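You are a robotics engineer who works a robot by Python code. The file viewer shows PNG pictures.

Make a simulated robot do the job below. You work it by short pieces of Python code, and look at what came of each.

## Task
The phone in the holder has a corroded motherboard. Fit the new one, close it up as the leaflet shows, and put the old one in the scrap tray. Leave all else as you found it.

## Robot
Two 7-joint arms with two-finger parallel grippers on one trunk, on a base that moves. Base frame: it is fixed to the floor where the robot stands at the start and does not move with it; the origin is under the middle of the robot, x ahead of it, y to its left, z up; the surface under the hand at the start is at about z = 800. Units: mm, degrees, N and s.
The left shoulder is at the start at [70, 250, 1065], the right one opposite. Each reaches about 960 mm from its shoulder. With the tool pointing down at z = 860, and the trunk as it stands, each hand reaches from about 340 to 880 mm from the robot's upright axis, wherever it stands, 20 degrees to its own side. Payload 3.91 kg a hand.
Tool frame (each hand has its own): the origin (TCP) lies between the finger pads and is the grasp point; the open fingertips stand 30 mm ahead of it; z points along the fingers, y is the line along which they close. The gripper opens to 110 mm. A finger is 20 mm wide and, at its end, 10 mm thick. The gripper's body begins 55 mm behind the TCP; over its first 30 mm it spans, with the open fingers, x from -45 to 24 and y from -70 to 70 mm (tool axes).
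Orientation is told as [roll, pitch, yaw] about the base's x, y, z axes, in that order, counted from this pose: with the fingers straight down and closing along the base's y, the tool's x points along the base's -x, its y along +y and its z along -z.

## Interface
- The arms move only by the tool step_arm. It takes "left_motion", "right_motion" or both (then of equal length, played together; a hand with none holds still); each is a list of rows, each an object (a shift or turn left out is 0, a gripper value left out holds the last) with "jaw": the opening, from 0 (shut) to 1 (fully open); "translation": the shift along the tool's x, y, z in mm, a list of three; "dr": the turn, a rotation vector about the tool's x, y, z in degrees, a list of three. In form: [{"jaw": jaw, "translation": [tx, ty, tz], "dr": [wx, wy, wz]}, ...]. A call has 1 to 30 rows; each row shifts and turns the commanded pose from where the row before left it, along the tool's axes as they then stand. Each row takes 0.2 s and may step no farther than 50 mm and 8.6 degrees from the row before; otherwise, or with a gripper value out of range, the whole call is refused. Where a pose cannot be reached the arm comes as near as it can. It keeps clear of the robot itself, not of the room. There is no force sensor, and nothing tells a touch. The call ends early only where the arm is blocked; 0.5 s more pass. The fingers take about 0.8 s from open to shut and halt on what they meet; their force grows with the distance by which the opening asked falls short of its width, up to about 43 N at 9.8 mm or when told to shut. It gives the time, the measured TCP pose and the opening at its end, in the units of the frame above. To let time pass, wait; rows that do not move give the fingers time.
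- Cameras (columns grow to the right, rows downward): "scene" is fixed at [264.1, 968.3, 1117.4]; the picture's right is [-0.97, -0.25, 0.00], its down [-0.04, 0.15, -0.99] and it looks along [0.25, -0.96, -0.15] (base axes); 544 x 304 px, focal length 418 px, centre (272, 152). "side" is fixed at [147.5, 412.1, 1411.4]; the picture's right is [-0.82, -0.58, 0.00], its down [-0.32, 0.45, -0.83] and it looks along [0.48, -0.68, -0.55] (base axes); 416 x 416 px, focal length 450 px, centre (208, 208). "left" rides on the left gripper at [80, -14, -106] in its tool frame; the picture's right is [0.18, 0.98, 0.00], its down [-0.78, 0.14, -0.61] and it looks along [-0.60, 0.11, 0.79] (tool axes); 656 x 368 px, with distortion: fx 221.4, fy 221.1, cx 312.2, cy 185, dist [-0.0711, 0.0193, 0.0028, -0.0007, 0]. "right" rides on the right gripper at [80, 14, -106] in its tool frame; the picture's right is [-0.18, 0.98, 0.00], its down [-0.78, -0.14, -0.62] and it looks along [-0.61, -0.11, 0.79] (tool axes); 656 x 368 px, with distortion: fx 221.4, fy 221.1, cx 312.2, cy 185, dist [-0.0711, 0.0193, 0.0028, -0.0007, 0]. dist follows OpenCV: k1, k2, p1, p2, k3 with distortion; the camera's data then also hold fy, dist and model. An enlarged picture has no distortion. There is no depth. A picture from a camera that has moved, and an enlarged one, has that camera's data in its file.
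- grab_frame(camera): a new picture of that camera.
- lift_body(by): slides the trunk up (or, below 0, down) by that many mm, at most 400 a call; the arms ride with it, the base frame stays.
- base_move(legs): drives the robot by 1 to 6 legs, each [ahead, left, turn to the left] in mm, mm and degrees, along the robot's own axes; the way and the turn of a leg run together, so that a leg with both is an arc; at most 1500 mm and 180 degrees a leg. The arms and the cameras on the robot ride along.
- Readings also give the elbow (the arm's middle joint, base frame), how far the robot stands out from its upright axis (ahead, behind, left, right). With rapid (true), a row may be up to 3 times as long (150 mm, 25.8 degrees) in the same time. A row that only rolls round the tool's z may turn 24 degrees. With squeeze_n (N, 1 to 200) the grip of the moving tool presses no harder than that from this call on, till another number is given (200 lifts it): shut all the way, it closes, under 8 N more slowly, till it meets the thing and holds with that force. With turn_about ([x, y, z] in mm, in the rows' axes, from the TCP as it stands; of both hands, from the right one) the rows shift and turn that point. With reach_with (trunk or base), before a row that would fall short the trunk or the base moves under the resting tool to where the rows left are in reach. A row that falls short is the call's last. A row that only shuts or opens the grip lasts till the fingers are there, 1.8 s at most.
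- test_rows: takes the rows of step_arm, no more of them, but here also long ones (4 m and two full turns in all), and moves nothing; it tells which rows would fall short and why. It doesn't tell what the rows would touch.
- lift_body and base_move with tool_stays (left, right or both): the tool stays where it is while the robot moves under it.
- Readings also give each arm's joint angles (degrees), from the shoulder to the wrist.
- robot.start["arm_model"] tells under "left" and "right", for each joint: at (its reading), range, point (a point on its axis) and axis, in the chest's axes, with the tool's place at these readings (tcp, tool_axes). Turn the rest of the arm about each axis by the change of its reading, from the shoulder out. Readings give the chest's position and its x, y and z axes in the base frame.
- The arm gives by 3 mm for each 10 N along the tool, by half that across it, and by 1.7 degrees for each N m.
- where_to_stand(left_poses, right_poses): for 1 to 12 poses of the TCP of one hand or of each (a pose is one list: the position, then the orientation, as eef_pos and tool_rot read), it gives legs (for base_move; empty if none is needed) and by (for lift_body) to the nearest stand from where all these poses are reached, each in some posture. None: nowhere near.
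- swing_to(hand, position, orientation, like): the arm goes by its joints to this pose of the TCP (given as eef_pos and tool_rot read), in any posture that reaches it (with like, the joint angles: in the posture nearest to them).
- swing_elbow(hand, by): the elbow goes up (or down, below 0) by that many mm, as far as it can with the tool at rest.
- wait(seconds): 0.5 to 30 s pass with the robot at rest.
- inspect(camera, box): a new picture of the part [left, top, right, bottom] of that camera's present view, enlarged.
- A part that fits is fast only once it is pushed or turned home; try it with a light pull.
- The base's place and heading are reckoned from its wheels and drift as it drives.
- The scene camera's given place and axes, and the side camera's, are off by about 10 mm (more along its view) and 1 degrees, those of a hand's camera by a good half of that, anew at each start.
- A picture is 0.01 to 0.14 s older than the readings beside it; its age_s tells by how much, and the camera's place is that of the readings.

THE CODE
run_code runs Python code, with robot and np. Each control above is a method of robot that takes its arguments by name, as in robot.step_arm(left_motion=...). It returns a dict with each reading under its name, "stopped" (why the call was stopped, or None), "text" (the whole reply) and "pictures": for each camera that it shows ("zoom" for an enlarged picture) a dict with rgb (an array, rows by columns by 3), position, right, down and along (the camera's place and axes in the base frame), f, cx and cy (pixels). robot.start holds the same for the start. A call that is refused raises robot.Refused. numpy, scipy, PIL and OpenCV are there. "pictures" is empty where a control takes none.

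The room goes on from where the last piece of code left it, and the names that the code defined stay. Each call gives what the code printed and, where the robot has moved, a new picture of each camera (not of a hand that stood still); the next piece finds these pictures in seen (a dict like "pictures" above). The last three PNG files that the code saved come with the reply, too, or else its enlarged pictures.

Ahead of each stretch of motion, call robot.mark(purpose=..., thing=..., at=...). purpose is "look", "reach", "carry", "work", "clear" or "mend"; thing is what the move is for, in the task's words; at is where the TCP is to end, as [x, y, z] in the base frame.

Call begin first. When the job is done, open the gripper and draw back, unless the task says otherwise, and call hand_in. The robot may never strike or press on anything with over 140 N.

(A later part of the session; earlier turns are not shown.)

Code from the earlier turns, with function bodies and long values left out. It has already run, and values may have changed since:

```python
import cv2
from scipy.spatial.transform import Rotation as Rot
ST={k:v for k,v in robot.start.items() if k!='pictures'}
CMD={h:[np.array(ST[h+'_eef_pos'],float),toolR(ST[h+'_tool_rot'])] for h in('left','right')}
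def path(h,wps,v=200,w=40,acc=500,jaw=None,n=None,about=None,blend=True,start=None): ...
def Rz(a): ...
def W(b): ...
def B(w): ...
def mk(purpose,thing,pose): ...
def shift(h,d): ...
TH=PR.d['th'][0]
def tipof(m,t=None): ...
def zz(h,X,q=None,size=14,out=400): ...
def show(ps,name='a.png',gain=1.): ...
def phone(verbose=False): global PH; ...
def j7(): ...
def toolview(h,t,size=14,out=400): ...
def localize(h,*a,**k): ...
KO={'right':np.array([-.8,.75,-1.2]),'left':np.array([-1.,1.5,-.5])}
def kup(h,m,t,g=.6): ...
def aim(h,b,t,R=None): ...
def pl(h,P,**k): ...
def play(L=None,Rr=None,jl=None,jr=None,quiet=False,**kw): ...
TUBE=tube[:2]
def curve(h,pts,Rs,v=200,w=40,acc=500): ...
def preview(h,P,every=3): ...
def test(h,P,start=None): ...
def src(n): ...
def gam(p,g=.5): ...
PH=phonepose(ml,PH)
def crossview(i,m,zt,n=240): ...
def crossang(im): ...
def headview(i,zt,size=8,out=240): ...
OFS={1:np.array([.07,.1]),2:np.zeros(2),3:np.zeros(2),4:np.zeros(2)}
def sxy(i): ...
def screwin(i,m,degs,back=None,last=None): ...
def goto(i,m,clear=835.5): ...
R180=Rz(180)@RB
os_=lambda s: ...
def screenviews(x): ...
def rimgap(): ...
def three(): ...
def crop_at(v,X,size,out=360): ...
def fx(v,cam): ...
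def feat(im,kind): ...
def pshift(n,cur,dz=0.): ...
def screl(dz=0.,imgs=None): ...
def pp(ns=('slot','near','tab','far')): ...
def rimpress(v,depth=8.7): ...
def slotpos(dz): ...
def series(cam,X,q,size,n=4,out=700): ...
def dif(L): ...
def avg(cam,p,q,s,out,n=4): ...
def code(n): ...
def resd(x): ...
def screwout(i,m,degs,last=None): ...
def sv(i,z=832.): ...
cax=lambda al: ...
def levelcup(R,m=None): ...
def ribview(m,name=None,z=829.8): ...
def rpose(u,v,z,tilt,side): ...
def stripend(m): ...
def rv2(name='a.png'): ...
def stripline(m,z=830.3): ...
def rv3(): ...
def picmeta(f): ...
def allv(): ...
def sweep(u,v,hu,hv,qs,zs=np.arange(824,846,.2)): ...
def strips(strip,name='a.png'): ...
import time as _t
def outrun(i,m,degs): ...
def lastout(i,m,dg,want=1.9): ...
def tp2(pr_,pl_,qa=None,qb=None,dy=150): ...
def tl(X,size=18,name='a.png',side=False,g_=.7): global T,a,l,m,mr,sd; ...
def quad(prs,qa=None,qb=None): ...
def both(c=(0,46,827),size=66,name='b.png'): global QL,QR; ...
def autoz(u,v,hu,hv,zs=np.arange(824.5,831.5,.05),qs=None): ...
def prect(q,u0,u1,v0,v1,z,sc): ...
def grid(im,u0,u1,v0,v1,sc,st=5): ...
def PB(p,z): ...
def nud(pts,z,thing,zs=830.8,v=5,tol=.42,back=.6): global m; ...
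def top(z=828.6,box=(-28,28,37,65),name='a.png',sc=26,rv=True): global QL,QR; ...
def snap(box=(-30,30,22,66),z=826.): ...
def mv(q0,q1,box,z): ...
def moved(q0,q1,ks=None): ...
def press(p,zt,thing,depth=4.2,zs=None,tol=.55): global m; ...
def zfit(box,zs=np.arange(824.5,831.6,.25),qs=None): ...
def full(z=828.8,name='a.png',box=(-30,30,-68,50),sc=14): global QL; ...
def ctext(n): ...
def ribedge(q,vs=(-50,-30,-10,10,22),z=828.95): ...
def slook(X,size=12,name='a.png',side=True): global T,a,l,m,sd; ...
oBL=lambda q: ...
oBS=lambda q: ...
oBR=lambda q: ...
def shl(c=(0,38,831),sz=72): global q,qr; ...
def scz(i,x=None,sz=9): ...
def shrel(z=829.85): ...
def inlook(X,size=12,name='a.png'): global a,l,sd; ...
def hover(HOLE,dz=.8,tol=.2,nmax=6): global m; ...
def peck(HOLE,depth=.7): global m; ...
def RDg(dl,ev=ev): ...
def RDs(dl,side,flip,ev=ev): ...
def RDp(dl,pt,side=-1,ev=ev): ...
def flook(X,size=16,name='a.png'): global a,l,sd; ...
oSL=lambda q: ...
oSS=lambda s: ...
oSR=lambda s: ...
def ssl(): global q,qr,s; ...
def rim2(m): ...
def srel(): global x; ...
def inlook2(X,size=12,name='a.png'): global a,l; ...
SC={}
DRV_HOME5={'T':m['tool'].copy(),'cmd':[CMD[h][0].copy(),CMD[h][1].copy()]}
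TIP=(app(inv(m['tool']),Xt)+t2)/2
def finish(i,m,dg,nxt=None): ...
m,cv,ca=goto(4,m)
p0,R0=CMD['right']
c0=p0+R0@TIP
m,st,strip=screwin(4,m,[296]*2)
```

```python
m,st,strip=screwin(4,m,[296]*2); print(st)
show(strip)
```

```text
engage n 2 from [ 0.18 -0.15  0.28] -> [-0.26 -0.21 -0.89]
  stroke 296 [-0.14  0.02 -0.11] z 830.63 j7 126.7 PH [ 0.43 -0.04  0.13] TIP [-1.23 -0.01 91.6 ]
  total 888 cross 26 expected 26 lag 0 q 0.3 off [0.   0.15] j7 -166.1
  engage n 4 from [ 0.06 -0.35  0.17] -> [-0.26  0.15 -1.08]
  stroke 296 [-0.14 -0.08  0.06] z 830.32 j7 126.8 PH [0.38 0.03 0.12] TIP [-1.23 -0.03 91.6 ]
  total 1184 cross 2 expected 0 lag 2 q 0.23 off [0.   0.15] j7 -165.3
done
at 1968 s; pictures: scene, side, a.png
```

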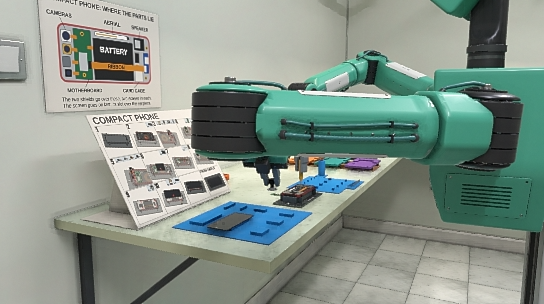

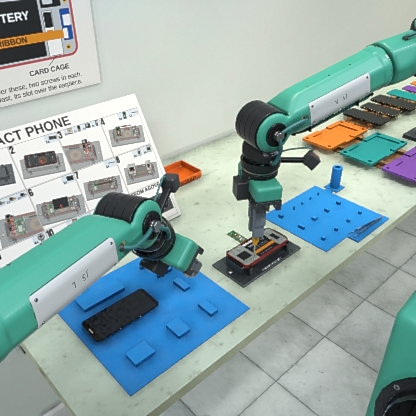

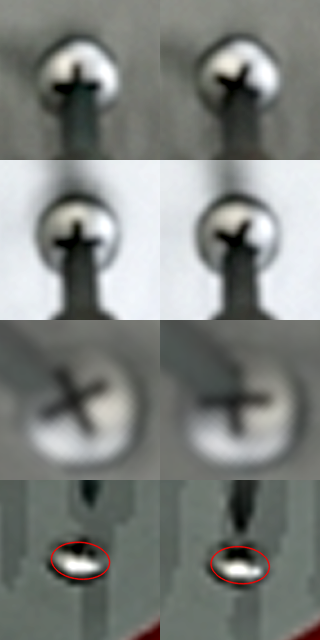

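```python
t0=_t.time()
m,ok=finish(4,m,298); print(ok,_t.time()-t0)
import shutil
shutil.copy('a.png','b.png')
if ok:
    SC[4]['done']=True; KO['right']=np.array([.2,-.1,.9])
    m,cv,ca=goto(3,m)
    show([cv if cv.shape[0]==300 else cv2.resize(cv,(300,300)),headview(3,832.2,8,300),headview(4,830.8,8,300)])
print(_t.time()-t0)
```

```text
engage n 0 from [0.04 0.26 0.03] -> [-0.22  0.02 -1.03]
[-0.19 -0.02  0.23] 129.4 12.4 [0.34 0.12 0.09] [-1.27 -0.04 91.6 ]
True 34.55151081085205
at 3 [ 0.51 -0.52  1.5 ] j7 -168.5 cross (0.2921240031719208, 66, np.float64(0.0), np.float64(0.25))
50.54062056541443
at 1975 s; pictures: scene, right, side, b.png, a.png
```

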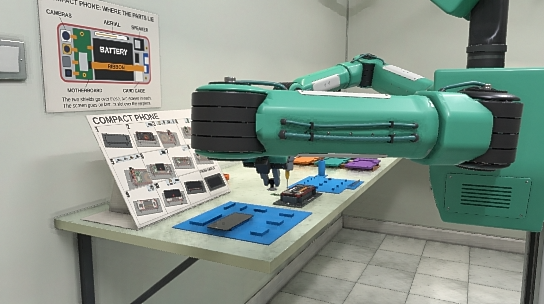

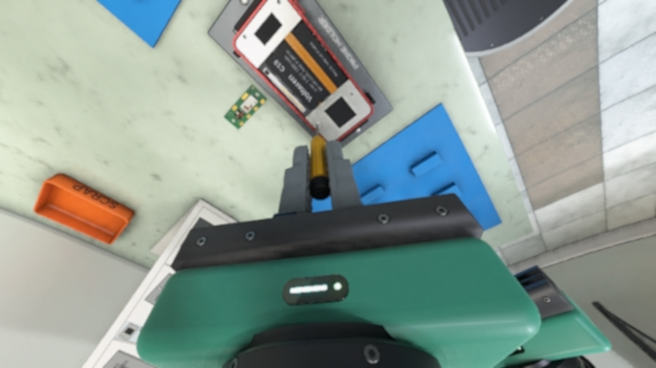

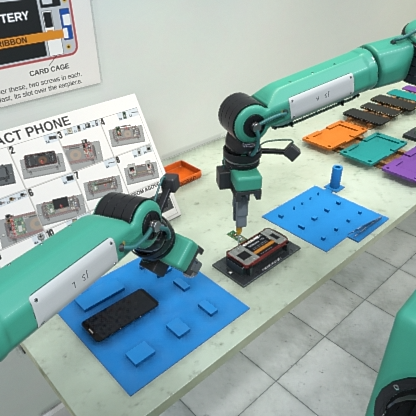

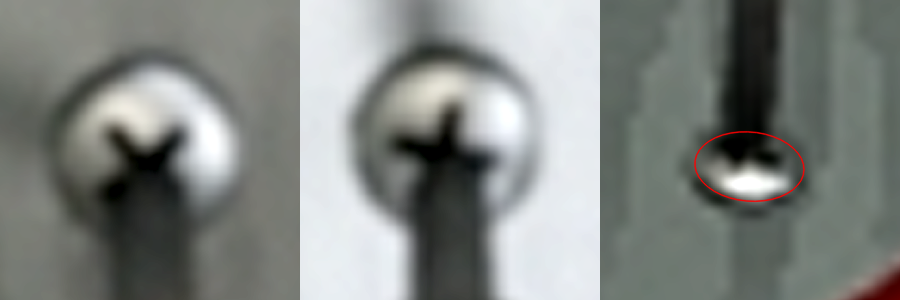

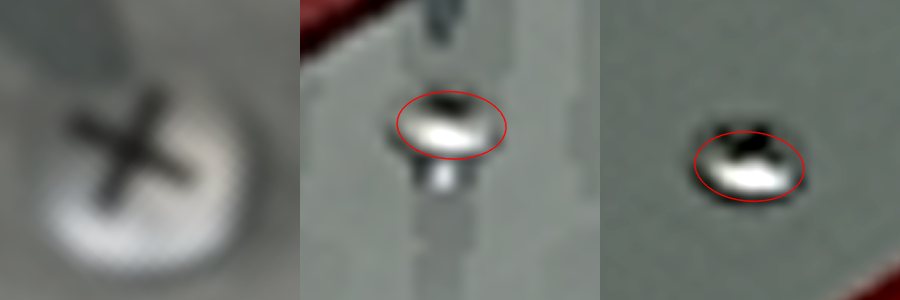

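```python
OFS[3]=np.array([.0,.25]); t0=_t.time()
m,st,strip=screwin(3,m,[296]*4); print(st, _t.time()-t0)
show(strip)
```

```text
engage n 2 from [ 0.01 -0.04 -0.65] -> [ 0.1   0.1  -1.03]
  stroke 296 [-0.14 -0.03 -0.04] z 831.13 j7 125.5 PH [0.36 0.12 0.01] TIP [-1.13 -0.01 91.6 ]
  total 296 cross 38 expected 40 lag -2 q 0.27 off [0.  0.3] j7 -167.1
  engage n 1 from [-0.17 -0.04  0.22] -> [-0.03  0.21 -0.8 ]
  stroke 296 [-0.06 -0.11 -0.37] z 830.74 j7 126.3 PH [ 0.38  0.12 -0.  ] TIP [-1.18 -0.04 91.6 ]
  total 592 cross 14 expected 12 lag 2 q 0.22 off [0.  0.3] j7 -166.2
  engage n 0 from [-0.02  0.11  0.39] -> [-0.12 -0.03 -1.15]
  stroke 296 [-0.18 -0.06 -0.1 ] z 830.37 j7 127.8 PH [0.38 0.13 0.  ] TIP [-1.26 -0.04 91.6 ]
  total 888 cross 76 expected 78 lag -2 q 0.31 off [0.   0.25] j7 -167.0
  engage n 1 from [-0.22  0.17 -0.48] -> [ 0.68 -0.22 -0.29]
  engage n 1 from [-0.26 -0.17 -0.06] -> [-0.5  -0.38 -1.16]
  engage n 1 from [-0.12  0.16 -0.01] -> [ 0.73 -0.42 -0.28]
noseat 279.1891779899597
at 2001 s; pictures: scene, side, a.png
```

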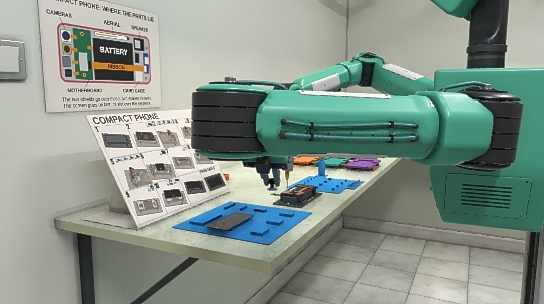

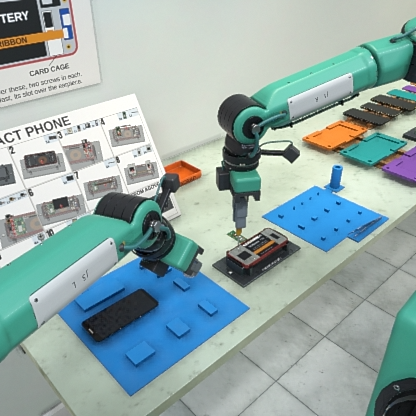

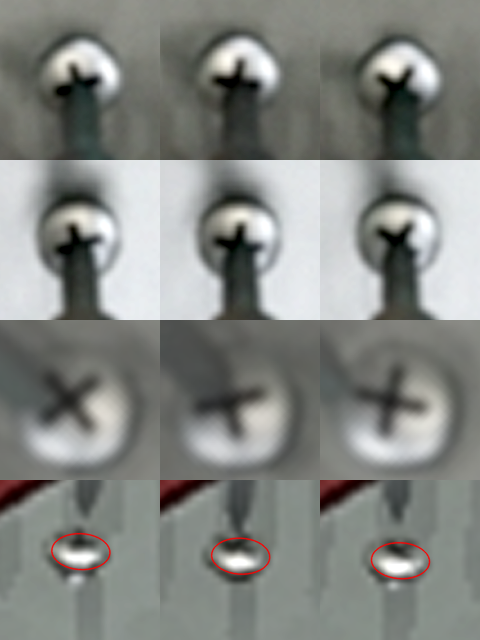

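```python
t0=_t.time()
mk('mend','screw 3',aim('right',[*sxy(3),SC[3]['zt']+1],TIP))
pl('right',[aim('right',[*(sxy(3)+[-.15,.1]),SC[3]['zt']+1.0],TIP)]); m=localize('right',verbose=False)
m,st,strip=screwin(3,m,[296]); print(st, _t.time()-t0)
if st=='done':
    m,ok=finish(3,m,298); print(ok)
else: show(strip+[toolview('right',TIP,6,160)])
print(_t.time()-t0)
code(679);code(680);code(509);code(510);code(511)
```

```text
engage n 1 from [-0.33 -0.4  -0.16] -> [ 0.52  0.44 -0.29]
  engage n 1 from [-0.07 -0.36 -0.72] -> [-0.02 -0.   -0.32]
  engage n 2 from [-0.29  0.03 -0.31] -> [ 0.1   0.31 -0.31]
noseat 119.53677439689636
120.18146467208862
at 2007 s; pictures: scene, side, a.png
```

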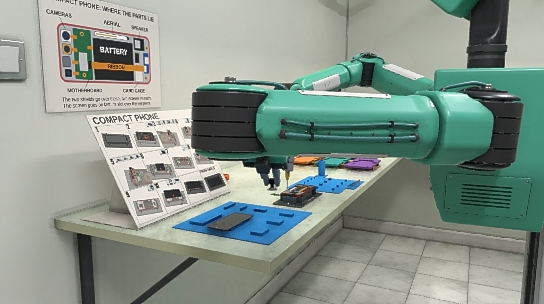

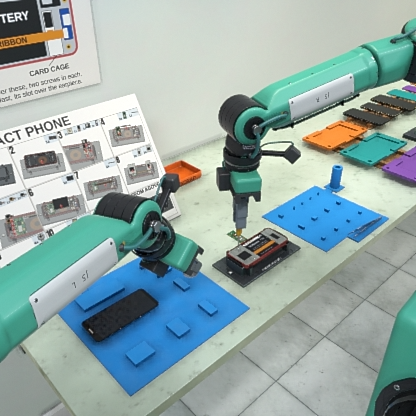

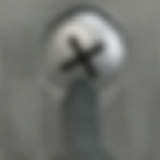

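```python
t0=_t.time()
print(TIP,PH,KO['right'],tipof(m),sxy(3),ST['right_width'])
a=headview(3,831.34,8,400); b=toolview('right',TIP,6,400)
show([a,gam(b,.8)])
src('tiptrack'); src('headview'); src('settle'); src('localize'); print(_t.time()-t0)
```

```text
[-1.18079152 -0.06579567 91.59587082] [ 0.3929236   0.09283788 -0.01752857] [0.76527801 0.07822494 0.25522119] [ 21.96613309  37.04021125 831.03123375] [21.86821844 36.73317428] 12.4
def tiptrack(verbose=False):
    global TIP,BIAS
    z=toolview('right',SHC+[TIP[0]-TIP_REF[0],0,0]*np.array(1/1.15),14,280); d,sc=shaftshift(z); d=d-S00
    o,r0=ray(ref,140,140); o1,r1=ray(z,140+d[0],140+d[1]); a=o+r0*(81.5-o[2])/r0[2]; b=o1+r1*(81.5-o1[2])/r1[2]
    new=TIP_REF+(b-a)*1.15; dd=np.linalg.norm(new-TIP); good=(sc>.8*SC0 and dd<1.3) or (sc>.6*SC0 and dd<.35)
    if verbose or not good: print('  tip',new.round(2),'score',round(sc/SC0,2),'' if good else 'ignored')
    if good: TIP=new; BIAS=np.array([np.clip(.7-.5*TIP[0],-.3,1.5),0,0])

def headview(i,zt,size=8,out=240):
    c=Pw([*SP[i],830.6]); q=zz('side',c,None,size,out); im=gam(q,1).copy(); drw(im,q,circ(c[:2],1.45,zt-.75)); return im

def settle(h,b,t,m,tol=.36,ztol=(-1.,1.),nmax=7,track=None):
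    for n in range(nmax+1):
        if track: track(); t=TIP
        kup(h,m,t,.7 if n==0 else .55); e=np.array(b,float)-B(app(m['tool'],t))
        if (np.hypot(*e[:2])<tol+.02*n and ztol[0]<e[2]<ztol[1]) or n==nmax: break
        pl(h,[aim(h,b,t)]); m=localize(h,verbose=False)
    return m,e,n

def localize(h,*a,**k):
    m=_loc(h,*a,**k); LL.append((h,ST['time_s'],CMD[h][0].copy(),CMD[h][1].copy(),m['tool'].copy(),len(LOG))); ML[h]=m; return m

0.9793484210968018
at 2007 s; pictures: a.png
```

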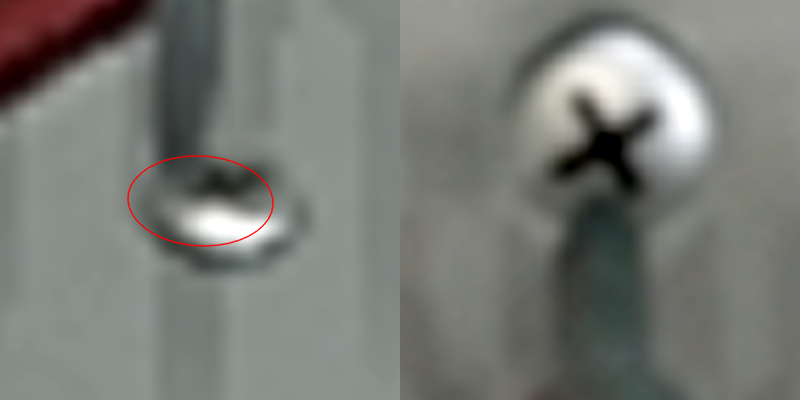

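```python
t0=_t.time()
phone(True); print(PH, _t.time()-t0)
cv=crossview(3,m,831.34,240); ca=crossang(cv); print(ca, _t.time()-t0)
show([cv,headview(3,831.34,8,240),headview(4,830.8,8,240),headview(1,830.8,8,240)])
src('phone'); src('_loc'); print(_t.time()-t0)
```

```text
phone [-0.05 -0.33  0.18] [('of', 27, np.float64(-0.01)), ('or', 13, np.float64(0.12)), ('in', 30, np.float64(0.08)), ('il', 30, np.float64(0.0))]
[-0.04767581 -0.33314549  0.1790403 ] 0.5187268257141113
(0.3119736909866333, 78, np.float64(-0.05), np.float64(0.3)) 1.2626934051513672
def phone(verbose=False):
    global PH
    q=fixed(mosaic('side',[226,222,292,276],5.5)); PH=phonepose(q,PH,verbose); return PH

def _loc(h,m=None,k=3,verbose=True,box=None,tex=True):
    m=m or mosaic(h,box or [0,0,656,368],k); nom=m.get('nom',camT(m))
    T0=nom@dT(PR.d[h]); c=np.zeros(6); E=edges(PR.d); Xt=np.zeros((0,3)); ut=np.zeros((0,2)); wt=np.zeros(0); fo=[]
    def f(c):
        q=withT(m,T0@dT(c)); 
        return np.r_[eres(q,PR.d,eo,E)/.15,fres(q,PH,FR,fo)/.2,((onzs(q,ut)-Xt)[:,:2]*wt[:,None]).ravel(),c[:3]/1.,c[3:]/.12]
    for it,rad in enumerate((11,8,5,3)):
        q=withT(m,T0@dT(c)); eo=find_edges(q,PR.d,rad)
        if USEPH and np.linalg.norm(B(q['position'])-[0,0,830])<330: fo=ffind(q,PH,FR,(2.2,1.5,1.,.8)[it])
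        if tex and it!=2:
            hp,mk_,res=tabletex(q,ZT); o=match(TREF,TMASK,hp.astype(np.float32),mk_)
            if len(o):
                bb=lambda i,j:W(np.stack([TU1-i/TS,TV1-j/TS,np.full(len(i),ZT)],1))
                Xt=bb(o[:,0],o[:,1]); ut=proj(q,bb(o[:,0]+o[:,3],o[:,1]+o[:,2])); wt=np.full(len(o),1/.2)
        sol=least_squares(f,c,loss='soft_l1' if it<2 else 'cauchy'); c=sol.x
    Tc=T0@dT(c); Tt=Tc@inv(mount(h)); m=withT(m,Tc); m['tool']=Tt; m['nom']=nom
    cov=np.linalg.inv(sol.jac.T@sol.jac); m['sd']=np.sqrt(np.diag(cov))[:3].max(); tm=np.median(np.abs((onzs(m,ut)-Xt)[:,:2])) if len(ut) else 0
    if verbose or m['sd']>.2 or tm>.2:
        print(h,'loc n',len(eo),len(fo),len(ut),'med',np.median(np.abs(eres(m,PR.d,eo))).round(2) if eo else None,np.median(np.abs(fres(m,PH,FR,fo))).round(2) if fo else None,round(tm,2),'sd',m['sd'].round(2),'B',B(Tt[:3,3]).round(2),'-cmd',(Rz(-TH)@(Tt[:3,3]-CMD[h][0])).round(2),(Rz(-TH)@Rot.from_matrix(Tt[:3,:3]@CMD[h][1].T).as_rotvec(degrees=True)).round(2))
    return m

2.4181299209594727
at 2007 s; pictures: a.png
```

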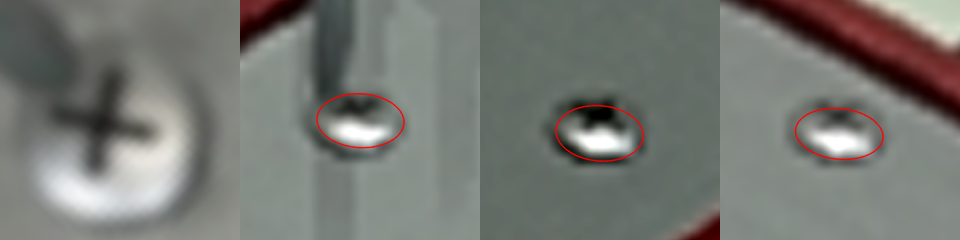

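```python
t0=_t.time()
OFS[3]=np.array([0,.25]); KO['right']=np.array([.4,0,.7])
mk('mend','screw 3',aim('right',[*sxy(3),SC[3]['zt']+1],TIP))
pl('right',[aim('right',[*sxy(3),SC[3]['zt']+1.0],TIP)]); phone(); print(PH); m=localize('right',verbose=False)
m,st,strip=screwin(3,m,[296]); print(st, _t.time()-t0)
if st=='done':
    m,ok=finish(3,m,298); print(ok)
else: show(strip+[toolview('right',TIP,6,160)])
print(_t.time()-t0)
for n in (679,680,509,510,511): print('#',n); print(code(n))
```

```text
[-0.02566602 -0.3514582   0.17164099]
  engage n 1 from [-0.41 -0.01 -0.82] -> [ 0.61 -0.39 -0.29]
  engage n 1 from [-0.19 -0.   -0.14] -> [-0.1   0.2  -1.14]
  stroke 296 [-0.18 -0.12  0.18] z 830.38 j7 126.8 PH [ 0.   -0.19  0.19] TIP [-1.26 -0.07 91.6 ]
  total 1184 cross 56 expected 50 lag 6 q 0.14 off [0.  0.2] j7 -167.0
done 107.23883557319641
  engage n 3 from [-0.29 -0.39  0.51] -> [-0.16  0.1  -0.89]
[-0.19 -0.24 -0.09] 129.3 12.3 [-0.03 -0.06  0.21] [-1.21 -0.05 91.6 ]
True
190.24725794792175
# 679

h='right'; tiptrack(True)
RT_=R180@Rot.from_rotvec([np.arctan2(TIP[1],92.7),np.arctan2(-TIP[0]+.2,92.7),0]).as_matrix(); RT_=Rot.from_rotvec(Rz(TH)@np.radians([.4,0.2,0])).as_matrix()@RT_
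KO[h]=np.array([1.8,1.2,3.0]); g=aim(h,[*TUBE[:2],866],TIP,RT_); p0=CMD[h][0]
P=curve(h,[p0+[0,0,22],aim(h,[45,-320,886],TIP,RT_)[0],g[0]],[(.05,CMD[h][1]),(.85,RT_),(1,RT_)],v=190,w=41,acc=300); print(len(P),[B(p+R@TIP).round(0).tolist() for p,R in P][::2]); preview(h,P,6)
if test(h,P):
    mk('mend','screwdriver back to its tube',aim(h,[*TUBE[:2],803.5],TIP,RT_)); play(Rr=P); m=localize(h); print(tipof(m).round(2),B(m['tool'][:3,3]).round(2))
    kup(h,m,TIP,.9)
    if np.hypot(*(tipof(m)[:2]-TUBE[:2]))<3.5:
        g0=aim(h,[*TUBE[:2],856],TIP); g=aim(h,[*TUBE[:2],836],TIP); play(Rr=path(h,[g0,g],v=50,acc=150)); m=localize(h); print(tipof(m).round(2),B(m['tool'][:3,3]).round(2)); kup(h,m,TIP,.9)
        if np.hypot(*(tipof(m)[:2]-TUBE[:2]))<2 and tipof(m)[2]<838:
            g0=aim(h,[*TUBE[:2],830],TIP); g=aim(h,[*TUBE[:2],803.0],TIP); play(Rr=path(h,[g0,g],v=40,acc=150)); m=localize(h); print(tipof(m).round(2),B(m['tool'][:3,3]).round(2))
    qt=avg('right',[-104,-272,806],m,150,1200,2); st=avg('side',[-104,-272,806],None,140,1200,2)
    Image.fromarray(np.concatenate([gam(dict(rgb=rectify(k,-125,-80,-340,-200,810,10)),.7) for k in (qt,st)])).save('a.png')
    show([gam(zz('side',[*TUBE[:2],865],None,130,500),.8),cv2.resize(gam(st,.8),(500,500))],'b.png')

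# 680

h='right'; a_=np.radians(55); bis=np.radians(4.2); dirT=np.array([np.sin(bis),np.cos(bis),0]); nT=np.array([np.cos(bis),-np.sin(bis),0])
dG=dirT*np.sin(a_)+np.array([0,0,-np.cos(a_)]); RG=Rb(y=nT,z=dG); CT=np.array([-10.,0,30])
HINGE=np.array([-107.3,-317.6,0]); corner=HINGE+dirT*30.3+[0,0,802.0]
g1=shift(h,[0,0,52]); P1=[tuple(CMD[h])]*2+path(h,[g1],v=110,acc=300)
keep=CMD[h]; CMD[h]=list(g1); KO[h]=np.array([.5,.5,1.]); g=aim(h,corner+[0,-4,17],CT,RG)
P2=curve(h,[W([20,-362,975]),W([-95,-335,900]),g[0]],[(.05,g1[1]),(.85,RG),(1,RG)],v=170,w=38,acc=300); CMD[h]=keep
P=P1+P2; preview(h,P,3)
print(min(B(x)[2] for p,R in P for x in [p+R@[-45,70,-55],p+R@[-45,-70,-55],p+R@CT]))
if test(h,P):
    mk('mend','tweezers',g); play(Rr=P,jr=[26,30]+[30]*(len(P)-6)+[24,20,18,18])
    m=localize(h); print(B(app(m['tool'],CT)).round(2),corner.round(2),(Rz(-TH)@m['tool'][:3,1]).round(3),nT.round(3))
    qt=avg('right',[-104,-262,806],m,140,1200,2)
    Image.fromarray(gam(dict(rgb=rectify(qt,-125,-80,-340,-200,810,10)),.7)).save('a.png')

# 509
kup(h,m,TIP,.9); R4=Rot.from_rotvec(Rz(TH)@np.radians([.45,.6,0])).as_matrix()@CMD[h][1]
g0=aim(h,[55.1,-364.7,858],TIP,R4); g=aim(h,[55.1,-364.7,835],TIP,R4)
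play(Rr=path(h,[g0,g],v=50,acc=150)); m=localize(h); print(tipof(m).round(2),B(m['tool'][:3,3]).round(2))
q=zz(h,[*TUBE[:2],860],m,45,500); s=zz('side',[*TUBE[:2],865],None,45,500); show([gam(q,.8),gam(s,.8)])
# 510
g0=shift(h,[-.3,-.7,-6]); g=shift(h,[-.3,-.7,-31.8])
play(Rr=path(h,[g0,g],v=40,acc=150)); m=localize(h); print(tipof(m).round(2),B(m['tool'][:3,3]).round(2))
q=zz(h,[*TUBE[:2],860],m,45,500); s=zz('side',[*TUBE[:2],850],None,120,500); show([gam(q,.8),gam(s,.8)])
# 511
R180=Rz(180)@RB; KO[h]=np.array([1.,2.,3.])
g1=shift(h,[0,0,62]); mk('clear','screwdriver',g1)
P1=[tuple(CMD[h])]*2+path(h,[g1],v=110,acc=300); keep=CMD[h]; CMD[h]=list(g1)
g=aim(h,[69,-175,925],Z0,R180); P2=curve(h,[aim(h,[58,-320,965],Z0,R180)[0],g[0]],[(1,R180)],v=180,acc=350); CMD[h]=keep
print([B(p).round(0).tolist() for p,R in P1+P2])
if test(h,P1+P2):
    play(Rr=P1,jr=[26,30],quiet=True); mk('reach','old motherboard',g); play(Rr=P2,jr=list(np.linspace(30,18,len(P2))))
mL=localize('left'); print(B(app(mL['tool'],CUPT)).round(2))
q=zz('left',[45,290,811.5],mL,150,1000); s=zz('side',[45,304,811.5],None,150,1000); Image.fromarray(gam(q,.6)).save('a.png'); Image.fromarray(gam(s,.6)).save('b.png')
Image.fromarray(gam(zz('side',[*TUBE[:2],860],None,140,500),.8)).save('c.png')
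at 2021 s; pictures: scene, right, side, a.png
```

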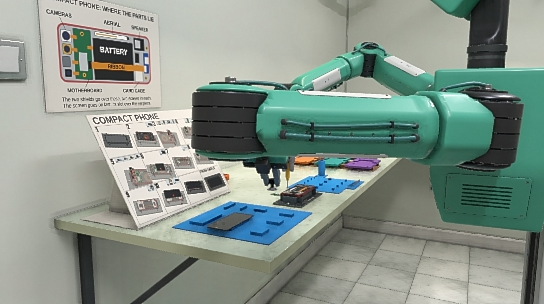

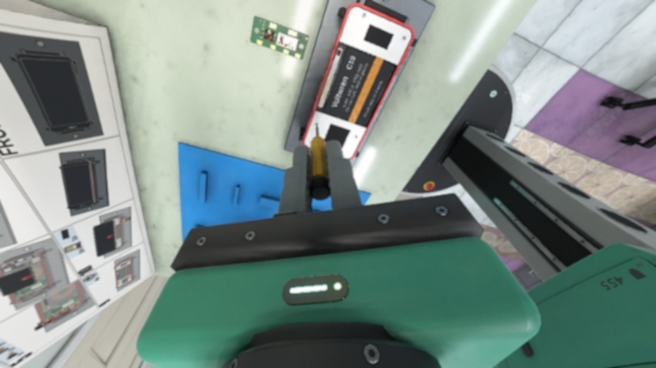

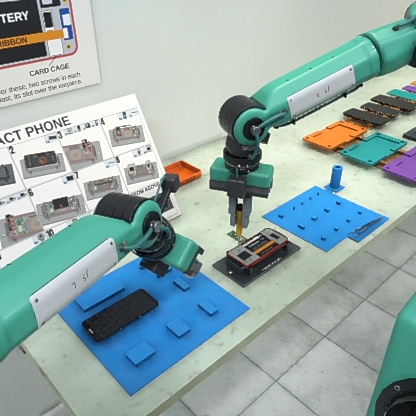

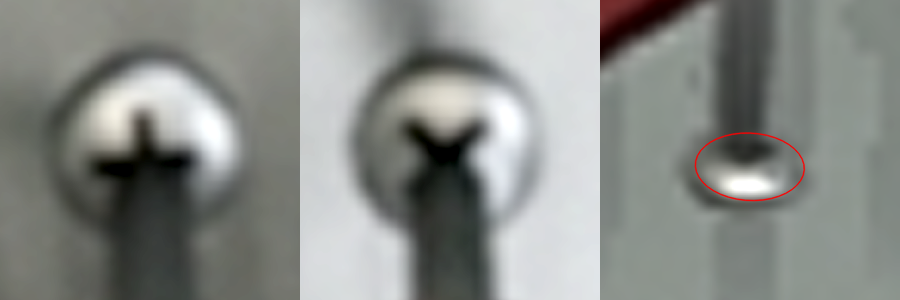

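```python
SC[3]['done']=True
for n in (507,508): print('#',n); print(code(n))
print(DRV_HOME5, TUBE)
dR=Rot.from_matrix(CMD['right'][1].T@R180).as_rotvec(degrees=True); print(dR, j7())
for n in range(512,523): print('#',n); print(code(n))
```

```text
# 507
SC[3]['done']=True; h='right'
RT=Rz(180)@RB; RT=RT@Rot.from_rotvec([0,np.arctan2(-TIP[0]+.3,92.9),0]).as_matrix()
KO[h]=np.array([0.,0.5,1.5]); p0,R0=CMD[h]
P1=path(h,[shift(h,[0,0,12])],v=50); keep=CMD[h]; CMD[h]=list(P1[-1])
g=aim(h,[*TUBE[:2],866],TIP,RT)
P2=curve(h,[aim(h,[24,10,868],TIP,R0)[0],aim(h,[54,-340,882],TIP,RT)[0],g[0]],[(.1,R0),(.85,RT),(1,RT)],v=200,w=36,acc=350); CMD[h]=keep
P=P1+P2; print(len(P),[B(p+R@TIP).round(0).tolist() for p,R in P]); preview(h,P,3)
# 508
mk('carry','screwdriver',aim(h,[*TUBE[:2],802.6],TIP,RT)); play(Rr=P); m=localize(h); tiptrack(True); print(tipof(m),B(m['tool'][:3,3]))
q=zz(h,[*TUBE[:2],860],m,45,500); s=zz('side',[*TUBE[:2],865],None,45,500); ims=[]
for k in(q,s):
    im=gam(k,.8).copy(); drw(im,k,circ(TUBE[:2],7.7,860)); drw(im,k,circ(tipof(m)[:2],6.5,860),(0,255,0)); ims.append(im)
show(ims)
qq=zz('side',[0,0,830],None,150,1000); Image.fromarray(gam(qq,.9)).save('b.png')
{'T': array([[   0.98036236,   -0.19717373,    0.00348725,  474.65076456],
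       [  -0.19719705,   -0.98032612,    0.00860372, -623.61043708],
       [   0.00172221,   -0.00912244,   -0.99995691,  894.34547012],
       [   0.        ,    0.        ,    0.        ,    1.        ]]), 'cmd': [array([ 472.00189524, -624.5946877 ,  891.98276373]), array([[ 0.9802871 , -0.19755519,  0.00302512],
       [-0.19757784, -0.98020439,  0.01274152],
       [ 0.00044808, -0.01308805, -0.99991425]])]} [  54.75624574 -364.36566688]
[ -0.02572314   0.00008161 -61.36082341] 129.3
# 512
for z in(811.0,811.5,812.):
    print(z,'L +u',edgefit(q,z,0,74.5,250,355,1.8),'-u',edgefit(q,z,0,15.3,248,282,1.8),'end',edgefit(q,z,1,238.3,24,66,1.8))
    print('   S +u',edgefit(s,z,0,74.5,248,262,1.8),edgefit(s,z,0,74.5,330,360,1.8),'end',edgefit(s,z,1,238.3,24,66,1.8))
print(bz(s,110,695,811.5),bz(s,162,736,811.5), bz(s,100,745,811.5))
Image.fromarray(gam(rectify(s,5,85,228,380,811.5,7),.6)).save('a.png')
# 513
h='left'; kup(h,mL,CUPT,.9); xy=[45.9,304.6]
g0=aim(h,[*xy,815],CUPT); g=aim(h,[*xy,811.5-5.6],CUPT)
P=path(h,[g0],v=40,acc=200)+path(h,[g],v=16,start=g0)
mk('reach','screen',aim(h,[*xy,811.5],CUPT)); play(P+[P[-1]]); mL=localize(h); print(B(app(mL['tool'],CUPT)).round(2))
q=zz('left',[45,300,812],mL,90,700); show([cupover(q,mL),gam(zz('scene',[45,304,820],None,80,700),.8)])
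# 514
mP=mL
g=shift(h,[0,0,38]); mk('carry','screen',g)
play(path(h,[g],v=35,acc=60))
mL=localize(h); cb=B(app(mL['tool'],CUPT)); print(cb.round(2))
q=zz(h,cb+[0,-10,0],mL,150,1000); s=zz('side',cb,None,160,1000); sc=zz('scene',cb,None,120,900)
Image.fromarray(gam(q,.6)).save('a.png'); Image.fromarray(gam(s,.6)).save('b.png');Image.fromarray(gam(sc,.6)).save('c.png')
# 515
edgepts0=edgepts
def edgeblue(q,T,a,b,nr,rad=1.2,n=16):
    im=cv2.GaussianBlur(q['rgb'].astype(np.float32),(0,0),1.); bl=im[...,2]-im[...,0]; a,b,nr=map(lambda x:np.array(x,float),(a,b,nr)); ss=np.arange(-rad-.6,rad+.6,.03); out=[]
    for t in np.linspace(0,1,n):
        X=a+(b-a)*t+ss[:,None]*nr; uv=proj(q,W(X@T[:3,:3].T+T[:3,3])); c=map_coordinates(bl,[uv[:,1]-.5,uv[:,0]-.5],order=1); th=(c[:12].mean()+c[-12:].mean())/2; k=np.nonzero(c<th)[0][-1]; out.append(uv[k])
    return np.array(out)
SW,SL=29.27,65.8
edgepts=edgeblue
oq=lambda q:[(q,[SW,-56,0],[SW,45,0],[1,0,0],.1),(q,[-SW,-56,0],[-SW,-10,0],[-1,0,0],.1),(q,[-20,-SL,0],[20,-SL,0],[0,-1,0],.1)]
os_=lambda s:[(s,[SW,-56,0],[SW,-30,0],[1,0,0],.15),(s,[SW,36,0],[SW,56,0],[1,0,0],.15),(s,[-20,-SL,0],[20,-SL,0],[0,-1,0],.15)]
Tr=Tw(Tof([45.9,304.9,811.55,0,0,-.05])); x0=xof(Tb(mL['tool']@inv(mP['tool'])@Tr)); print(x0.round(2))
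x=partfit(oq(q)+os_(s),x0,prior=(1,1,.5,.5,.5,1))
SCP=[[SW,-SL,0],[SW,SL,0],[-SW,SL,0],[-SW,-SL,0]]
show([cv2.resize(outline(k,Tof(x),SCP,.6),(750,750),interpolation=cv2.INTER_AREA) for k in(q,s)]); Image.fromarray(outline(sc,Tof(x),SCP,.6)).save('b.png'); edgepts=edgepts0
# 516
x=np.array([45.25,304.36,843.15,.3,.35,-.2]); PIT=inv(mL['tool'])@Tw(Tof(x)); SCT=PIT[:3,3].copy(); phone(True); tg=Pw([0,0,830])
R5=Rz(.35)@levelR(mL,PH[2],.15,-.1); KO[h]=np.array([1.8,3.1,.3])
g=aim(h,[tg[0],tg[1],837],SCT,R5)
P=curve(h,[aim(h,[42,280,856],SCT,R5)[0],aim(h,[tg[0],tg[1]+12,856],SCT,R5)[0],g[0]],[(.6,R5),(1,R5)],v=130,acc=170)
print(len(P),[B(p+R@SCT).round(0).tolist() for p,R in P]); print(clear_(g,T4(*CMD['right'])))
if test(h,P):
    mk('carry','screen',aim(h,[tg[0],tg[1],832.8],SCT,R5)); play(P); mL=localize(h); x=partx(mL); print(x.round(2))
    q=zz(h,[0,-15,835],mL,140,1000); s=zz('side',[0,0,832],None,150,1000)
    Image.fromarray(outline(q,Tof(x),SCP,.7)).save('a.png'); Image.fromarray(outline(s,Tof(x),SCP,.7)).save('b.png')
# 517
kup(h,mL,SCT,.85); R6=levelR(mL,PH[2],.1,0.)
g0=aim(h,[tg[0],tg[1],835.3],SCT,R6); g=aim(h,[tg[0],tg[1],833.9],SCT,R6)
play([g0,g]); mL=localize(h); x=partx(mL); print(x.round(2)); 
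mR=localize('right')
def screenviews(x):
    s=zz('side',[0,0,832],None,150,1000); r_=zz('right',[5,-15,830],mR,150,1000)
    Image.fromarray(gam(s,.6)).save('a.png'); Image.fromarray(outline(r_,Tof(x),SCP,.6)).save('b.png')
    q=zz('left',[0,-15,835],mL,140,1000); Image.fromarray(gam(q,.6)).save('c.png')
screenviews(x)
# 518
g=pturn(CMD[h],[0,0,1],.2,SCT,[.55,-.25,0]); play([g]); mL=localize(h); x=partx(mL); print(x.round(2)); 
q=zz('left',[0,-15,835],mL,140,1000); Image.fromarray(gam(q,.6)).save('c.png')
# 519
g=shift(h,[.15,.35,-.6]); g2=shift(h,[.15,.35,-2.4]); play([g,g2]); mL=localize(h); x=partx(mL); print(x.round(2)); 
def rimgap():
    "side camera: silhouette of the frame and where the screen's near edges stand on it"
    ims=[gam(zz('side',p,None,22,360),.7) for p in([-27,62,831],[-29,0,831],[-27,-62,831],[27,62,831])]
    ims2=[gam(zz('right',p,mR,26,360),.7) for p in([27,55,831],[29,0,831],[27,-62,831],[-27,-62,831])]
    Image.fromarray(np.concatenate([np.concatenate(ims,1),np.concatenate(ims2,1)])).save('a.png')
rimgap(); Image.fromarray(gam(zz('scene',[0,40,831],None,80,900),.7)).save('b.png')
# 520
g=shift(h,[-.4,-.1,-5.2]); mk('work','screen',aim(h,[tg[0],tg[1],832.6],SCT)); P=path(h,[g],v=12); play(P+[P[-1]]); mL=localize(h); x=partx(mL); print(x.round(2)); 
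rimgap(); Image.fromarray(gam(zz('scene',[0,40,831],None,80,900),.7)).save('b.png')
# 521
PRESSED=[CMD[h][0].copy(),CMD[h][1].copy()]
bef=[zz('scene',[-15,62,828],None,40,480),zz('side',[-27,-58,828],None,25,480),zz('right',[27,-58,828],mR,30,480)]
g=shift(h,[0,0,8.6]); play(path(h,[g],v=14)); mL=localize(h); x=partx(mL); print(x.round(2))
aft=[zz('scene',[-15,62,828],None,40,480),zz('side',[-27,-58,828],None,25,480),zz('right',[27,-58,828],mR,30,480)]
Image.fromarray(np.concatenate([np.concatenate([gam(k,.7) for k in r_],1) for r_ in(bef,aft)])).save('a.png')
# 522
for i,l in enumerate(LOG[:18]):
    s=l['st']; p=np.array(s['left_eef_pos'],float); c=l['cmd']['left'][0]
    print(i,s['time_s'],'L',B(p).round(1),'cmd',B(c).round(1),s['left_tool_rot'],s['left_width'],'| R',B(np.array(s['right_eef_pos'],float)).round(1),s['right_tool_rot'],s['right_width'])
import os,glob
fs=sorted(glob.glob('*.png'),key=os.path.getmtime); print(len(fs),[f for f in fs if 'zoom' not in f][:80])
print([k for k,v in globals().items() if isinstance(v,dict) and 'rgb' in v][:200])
at 2021 s; pictures: none, as the robot has not moved
```

```python
t0=_t.time(); h='right'
RT_=R180@Rot.from_rotvec([np.arctan2(TIP[1],91.6),np.arctan2(-TIP[0]+.2,91.6),0]).as_matrix(); RT_=Rot.from_rotvec(Rz(TH)@np.radians([.4,0.2,0])).as_matrix()@RT_
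KO[h]=np.array([0.,0.5,1.5]); p0,R0=CMD[h]
P1=path(h,[shift(h,[0,0,12])],v=50); keep=CMD[h]; CMD[h]=list(P1[-1])
a1=aim(h,[24,10,868],TIP,R0)[0]; KO[h]=np.array([1.8,1.2,2.6])
g=aim(h,[*TUBE[:2],866],TIP,RT_)
P2=curve(h,[a1,aim(h,[54,-340,884],TIP,RT_)[0],g[0]],[(.1,R0),(.85,RT_),(1,RT_)],v=200,w=36,acc=350); CMD[h]=keep
P=P1+P2; print(len(P),[B(p+R@TIP).round(0).tolist() for p,R in P][::2]); preview(h,P,4)
if test(h,P):
    mk('carry','screwdriver',aim(h,[*TUBE[:2],803.0],TIP,RT_)); play(Rr=P); m=localize(h); print(tipof(m).round(2),B(m['tool'][:3,3]).round(2))
    kup(h,m,TIP,.9)
    if np.hypot(*(tipof(m)[:2]-TUBE[:2]))<3.5:
        g0=aim(h,[*TUBE[:2],856],TIP); g=aim(h,[*TUBE[:2],836],TIP); play(Rr=path(h,[g0,g],v=50,acc=150)); m=localize(h); print(tipof(m).round(2),B(m['tool'][:3,3]).round(2)); kup(h,m,TIP,.9)
        if np.hypot(*(tipof(m)[:2]-TUBE[:2]))<2 and tipof(m)[2]<838:
            g0=aim(h,[*TUBE[:2],830],TIP); g=aim(h,[*TUBE[:2],803.0],TIP); play(Rr=path(h,[g0,g],v=40,acc=150)); m=localize(h); print(tipof(m).round(2),B(m['tool'][:3,3]).round(2))
    show([gam(zz('side',[*TUBE[:2],865],None,130,500),.8),gam(zz('side',[0,0,830],None,150,500),.8)],'b.png')
print(_t.time()-t0)
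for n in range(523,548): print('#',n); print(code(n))
```

```text
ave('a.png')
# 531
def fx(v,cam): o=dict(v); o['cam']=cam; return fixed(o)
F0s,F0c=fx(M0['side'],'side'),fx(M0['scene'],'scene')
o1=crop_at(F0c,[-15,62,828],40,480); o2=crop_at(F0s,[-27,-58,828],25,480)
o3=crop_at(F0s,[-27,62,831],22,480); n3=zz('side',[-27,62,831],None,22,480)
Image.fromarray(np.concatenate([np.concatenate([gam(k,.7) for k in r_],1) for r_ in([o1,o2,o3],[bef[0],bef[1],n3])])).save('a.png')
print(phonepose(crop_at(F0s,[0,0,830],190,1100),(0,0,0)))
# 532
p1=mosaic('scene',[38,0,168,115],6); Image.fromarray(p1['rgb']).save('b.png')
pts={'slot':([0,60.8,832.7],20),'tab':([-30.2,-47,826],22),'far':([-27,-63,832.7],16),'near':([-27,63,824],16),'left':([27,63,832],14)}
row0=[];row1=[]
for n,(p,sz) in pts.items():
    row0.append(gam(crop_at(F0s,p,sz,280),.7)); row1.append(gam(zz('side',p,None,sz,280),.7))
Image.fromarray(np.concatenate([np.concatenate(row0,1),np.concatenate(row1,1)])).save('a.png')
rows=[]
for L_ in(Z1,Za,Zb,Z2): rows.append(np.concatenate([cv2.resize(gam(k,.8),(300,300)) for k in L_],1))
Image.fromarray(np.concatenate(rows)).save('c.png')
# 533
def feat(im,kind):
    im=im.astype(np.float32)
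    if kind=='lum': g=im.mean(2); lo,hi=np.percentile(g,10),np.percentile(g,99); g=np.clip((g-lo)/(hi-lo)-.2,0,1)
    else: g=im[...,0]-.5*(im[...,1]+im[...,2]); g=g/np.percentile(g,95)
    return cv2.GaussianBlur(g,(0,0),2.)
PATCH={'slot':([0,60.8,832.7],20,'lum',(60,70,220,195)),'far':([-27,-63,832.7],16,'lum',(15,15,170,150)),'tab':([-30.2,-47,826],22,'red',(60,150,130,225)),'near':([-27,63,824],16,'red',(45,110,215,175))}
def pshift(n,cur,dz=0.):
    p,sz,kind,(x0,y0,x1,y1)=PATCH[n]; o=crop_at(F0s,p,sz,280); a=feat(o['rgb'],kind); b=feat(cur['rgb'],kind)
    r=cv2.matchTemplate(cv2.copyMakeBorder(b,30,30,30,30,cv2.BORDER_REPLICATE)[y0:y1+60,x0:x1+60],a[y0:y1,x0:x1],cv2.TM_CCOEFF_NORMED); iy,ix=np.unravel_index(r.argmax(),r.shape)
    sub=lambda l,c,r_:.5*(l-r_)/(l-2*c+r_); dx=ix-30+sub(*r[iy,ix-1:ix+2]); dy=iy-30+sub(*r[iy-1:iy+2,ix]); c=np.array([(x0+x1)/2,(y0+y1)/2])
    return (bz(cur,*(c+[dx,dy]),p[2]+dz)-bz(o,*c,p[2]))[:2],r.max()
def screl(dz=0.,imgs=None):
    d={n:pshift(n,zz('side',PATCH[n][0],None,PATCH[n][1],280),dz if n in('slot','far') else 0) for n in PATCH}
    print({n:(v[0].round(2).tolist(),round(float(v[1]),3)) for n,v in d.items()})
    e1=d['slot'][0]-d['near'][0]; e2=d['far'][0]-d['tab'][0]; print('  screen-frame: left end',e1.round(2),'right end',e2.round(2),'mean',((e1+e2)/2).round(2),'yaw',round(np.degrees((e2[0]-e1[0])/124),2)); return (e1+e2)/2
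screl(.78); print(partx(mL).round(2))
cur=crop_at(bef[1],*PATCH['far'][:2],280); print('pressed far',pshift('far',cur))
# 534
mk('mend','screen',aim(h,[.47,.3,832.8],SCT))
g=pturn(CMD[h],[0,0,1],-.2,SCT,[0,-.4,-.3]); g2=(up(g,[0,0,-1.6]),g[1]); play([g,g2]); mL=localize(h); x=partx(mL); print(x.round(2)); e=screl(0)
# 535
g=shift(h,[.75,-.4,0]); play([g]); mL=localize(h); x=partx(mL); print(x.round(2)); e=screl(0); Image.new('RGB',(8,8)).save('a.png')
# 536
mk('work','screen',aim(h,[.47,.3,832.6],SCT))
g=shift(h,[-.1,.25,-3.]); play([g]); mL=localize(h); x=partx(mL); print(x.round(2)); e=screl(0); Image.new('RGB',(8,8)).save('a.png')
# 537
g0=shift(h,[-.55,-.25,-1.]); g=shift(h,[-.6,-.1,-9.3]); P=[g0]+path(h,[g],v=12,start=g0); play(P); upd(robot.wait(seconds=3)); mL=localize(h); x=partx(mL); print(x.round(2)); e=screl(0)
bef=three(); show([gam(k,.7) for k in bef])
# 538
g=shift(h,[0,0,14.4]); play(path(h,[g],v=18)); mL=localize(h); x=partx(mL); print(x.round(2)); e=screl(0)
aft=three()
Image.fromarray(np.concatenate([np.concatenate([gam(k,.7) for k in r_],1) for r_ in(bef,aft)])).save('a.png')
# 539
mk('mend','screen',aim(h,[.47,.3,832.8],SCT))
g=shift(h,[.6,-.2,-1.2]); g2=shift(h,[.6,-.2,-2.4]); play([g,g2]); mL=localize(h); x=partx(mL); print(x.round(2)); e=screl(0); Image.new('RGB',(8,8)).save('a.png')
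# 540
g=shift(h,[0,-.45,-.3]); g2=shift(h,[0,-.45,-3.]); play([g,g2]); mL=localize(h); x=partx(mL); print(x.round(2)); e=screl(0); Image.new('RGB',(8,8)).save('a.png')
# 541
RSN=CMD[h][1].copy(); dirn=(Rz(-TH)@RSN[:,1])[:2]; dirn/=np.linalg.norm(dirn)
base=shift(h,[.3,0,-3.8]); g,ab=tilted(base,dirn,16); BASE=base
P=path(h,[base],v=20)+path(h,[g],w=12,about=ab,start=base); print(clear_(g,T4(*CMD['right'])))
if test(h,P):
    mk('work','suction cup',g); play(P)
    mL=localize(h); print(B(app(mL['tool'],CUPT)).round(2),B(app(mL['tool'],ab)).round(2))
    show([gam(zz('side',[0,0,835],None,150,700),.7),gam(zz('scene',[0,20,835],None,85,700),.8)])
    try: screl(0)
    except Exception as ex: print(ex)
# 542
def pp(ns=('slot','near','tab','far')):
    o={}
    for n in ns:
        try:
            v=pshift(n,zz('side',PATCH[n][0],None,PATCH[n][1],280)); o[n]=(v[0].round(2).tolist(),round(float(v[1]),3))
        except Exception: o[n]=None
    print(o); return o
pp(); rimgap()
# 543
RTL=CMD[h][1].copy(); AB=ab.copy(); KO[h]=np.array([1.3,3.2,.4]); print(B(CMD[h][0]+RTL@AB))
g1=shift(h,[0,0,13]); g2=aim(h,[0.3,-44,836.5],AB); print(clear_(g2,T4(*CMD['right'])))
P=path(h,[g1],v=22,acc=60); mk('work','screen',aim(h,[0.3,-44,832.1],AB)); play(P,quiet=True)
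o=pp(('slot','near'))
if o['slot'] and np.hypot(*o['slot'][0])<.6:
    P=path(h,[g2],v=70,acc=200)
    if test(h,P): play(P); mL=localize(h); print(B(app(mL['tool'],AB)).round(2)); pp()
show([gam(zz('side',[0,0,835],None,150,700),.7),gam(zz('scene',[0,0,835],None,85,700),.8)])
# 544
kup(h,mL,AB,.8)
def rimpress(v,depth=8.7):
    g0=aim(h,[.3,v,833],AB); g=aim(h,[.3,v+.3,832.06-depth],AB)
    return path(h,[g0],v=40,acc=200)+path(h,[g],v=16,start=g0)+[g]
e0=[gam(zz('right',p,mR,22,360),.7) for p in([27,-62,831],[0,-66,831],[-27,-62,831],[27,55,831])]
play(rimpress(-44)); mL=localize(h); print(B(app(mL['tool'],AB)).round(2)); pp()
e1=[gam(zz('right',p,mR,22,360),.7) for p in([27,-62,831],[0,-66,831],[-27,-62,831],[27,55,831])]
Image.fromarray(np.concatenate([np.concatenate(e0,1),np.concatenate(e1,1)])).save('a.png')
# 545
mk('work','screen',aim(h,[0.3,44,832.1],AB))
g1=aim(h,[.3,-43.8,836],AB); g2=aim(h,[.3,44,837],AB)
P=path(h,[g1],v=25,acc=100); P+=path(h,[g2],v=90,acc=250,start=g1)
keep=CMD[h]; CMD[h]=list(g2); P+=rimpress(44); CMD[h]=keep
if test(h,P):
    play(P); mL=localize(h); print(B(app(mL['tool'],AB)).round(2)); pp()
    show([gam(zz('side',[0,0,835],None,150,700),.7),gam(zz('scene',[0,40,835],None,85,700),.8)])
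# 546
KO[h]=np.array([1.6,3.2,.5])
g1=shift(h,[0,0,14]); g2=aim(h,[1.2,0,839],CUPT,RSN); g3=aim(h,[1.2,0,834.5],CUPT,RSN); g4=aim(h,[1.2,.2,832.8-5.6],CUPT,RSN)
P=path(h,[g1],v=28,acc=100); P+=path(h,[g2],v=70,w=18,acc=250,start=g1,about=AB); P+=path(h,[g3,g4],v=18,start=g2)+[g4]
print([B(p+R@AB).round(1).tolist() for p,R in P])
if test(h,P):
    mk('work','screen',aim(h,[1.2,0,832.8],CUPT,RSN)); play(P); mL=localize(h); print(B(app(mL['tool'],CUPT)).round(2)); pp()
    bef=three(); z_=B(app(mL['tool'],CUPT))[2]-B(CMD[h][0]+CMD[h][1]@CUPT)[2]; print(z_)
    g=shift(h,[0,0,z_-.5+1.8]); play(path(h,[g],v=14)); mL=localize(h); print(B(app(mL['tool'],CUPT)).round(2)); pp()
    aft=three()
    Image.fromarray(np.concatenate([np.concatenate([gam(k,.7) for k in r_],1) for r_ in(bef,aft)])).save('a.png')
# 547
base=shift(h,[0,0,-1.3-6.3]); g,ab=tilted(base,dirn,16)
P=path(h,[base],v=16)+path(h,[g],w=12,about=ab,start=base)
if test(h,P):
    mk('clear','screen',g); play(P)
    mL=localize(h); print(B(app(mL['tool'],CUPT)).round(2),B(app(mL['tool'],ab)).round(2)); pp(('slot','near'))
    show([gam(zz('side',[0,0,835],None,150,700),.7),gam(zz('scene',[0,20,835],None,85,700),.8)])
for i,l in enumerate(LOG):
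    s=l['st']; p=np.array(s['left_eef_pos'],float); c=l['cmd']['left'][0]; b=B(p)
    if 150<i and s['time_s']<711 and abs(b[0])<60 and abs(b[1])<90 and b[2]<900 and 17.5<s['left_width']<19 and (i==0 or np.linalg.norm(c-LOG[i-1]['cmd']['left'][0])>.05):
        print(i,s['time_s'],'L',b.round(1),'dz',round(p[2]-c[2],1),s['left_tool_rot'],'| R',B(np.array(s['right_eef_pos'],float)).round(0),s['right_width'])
at 2028 s; pictures: scene, right, side, b.png
```

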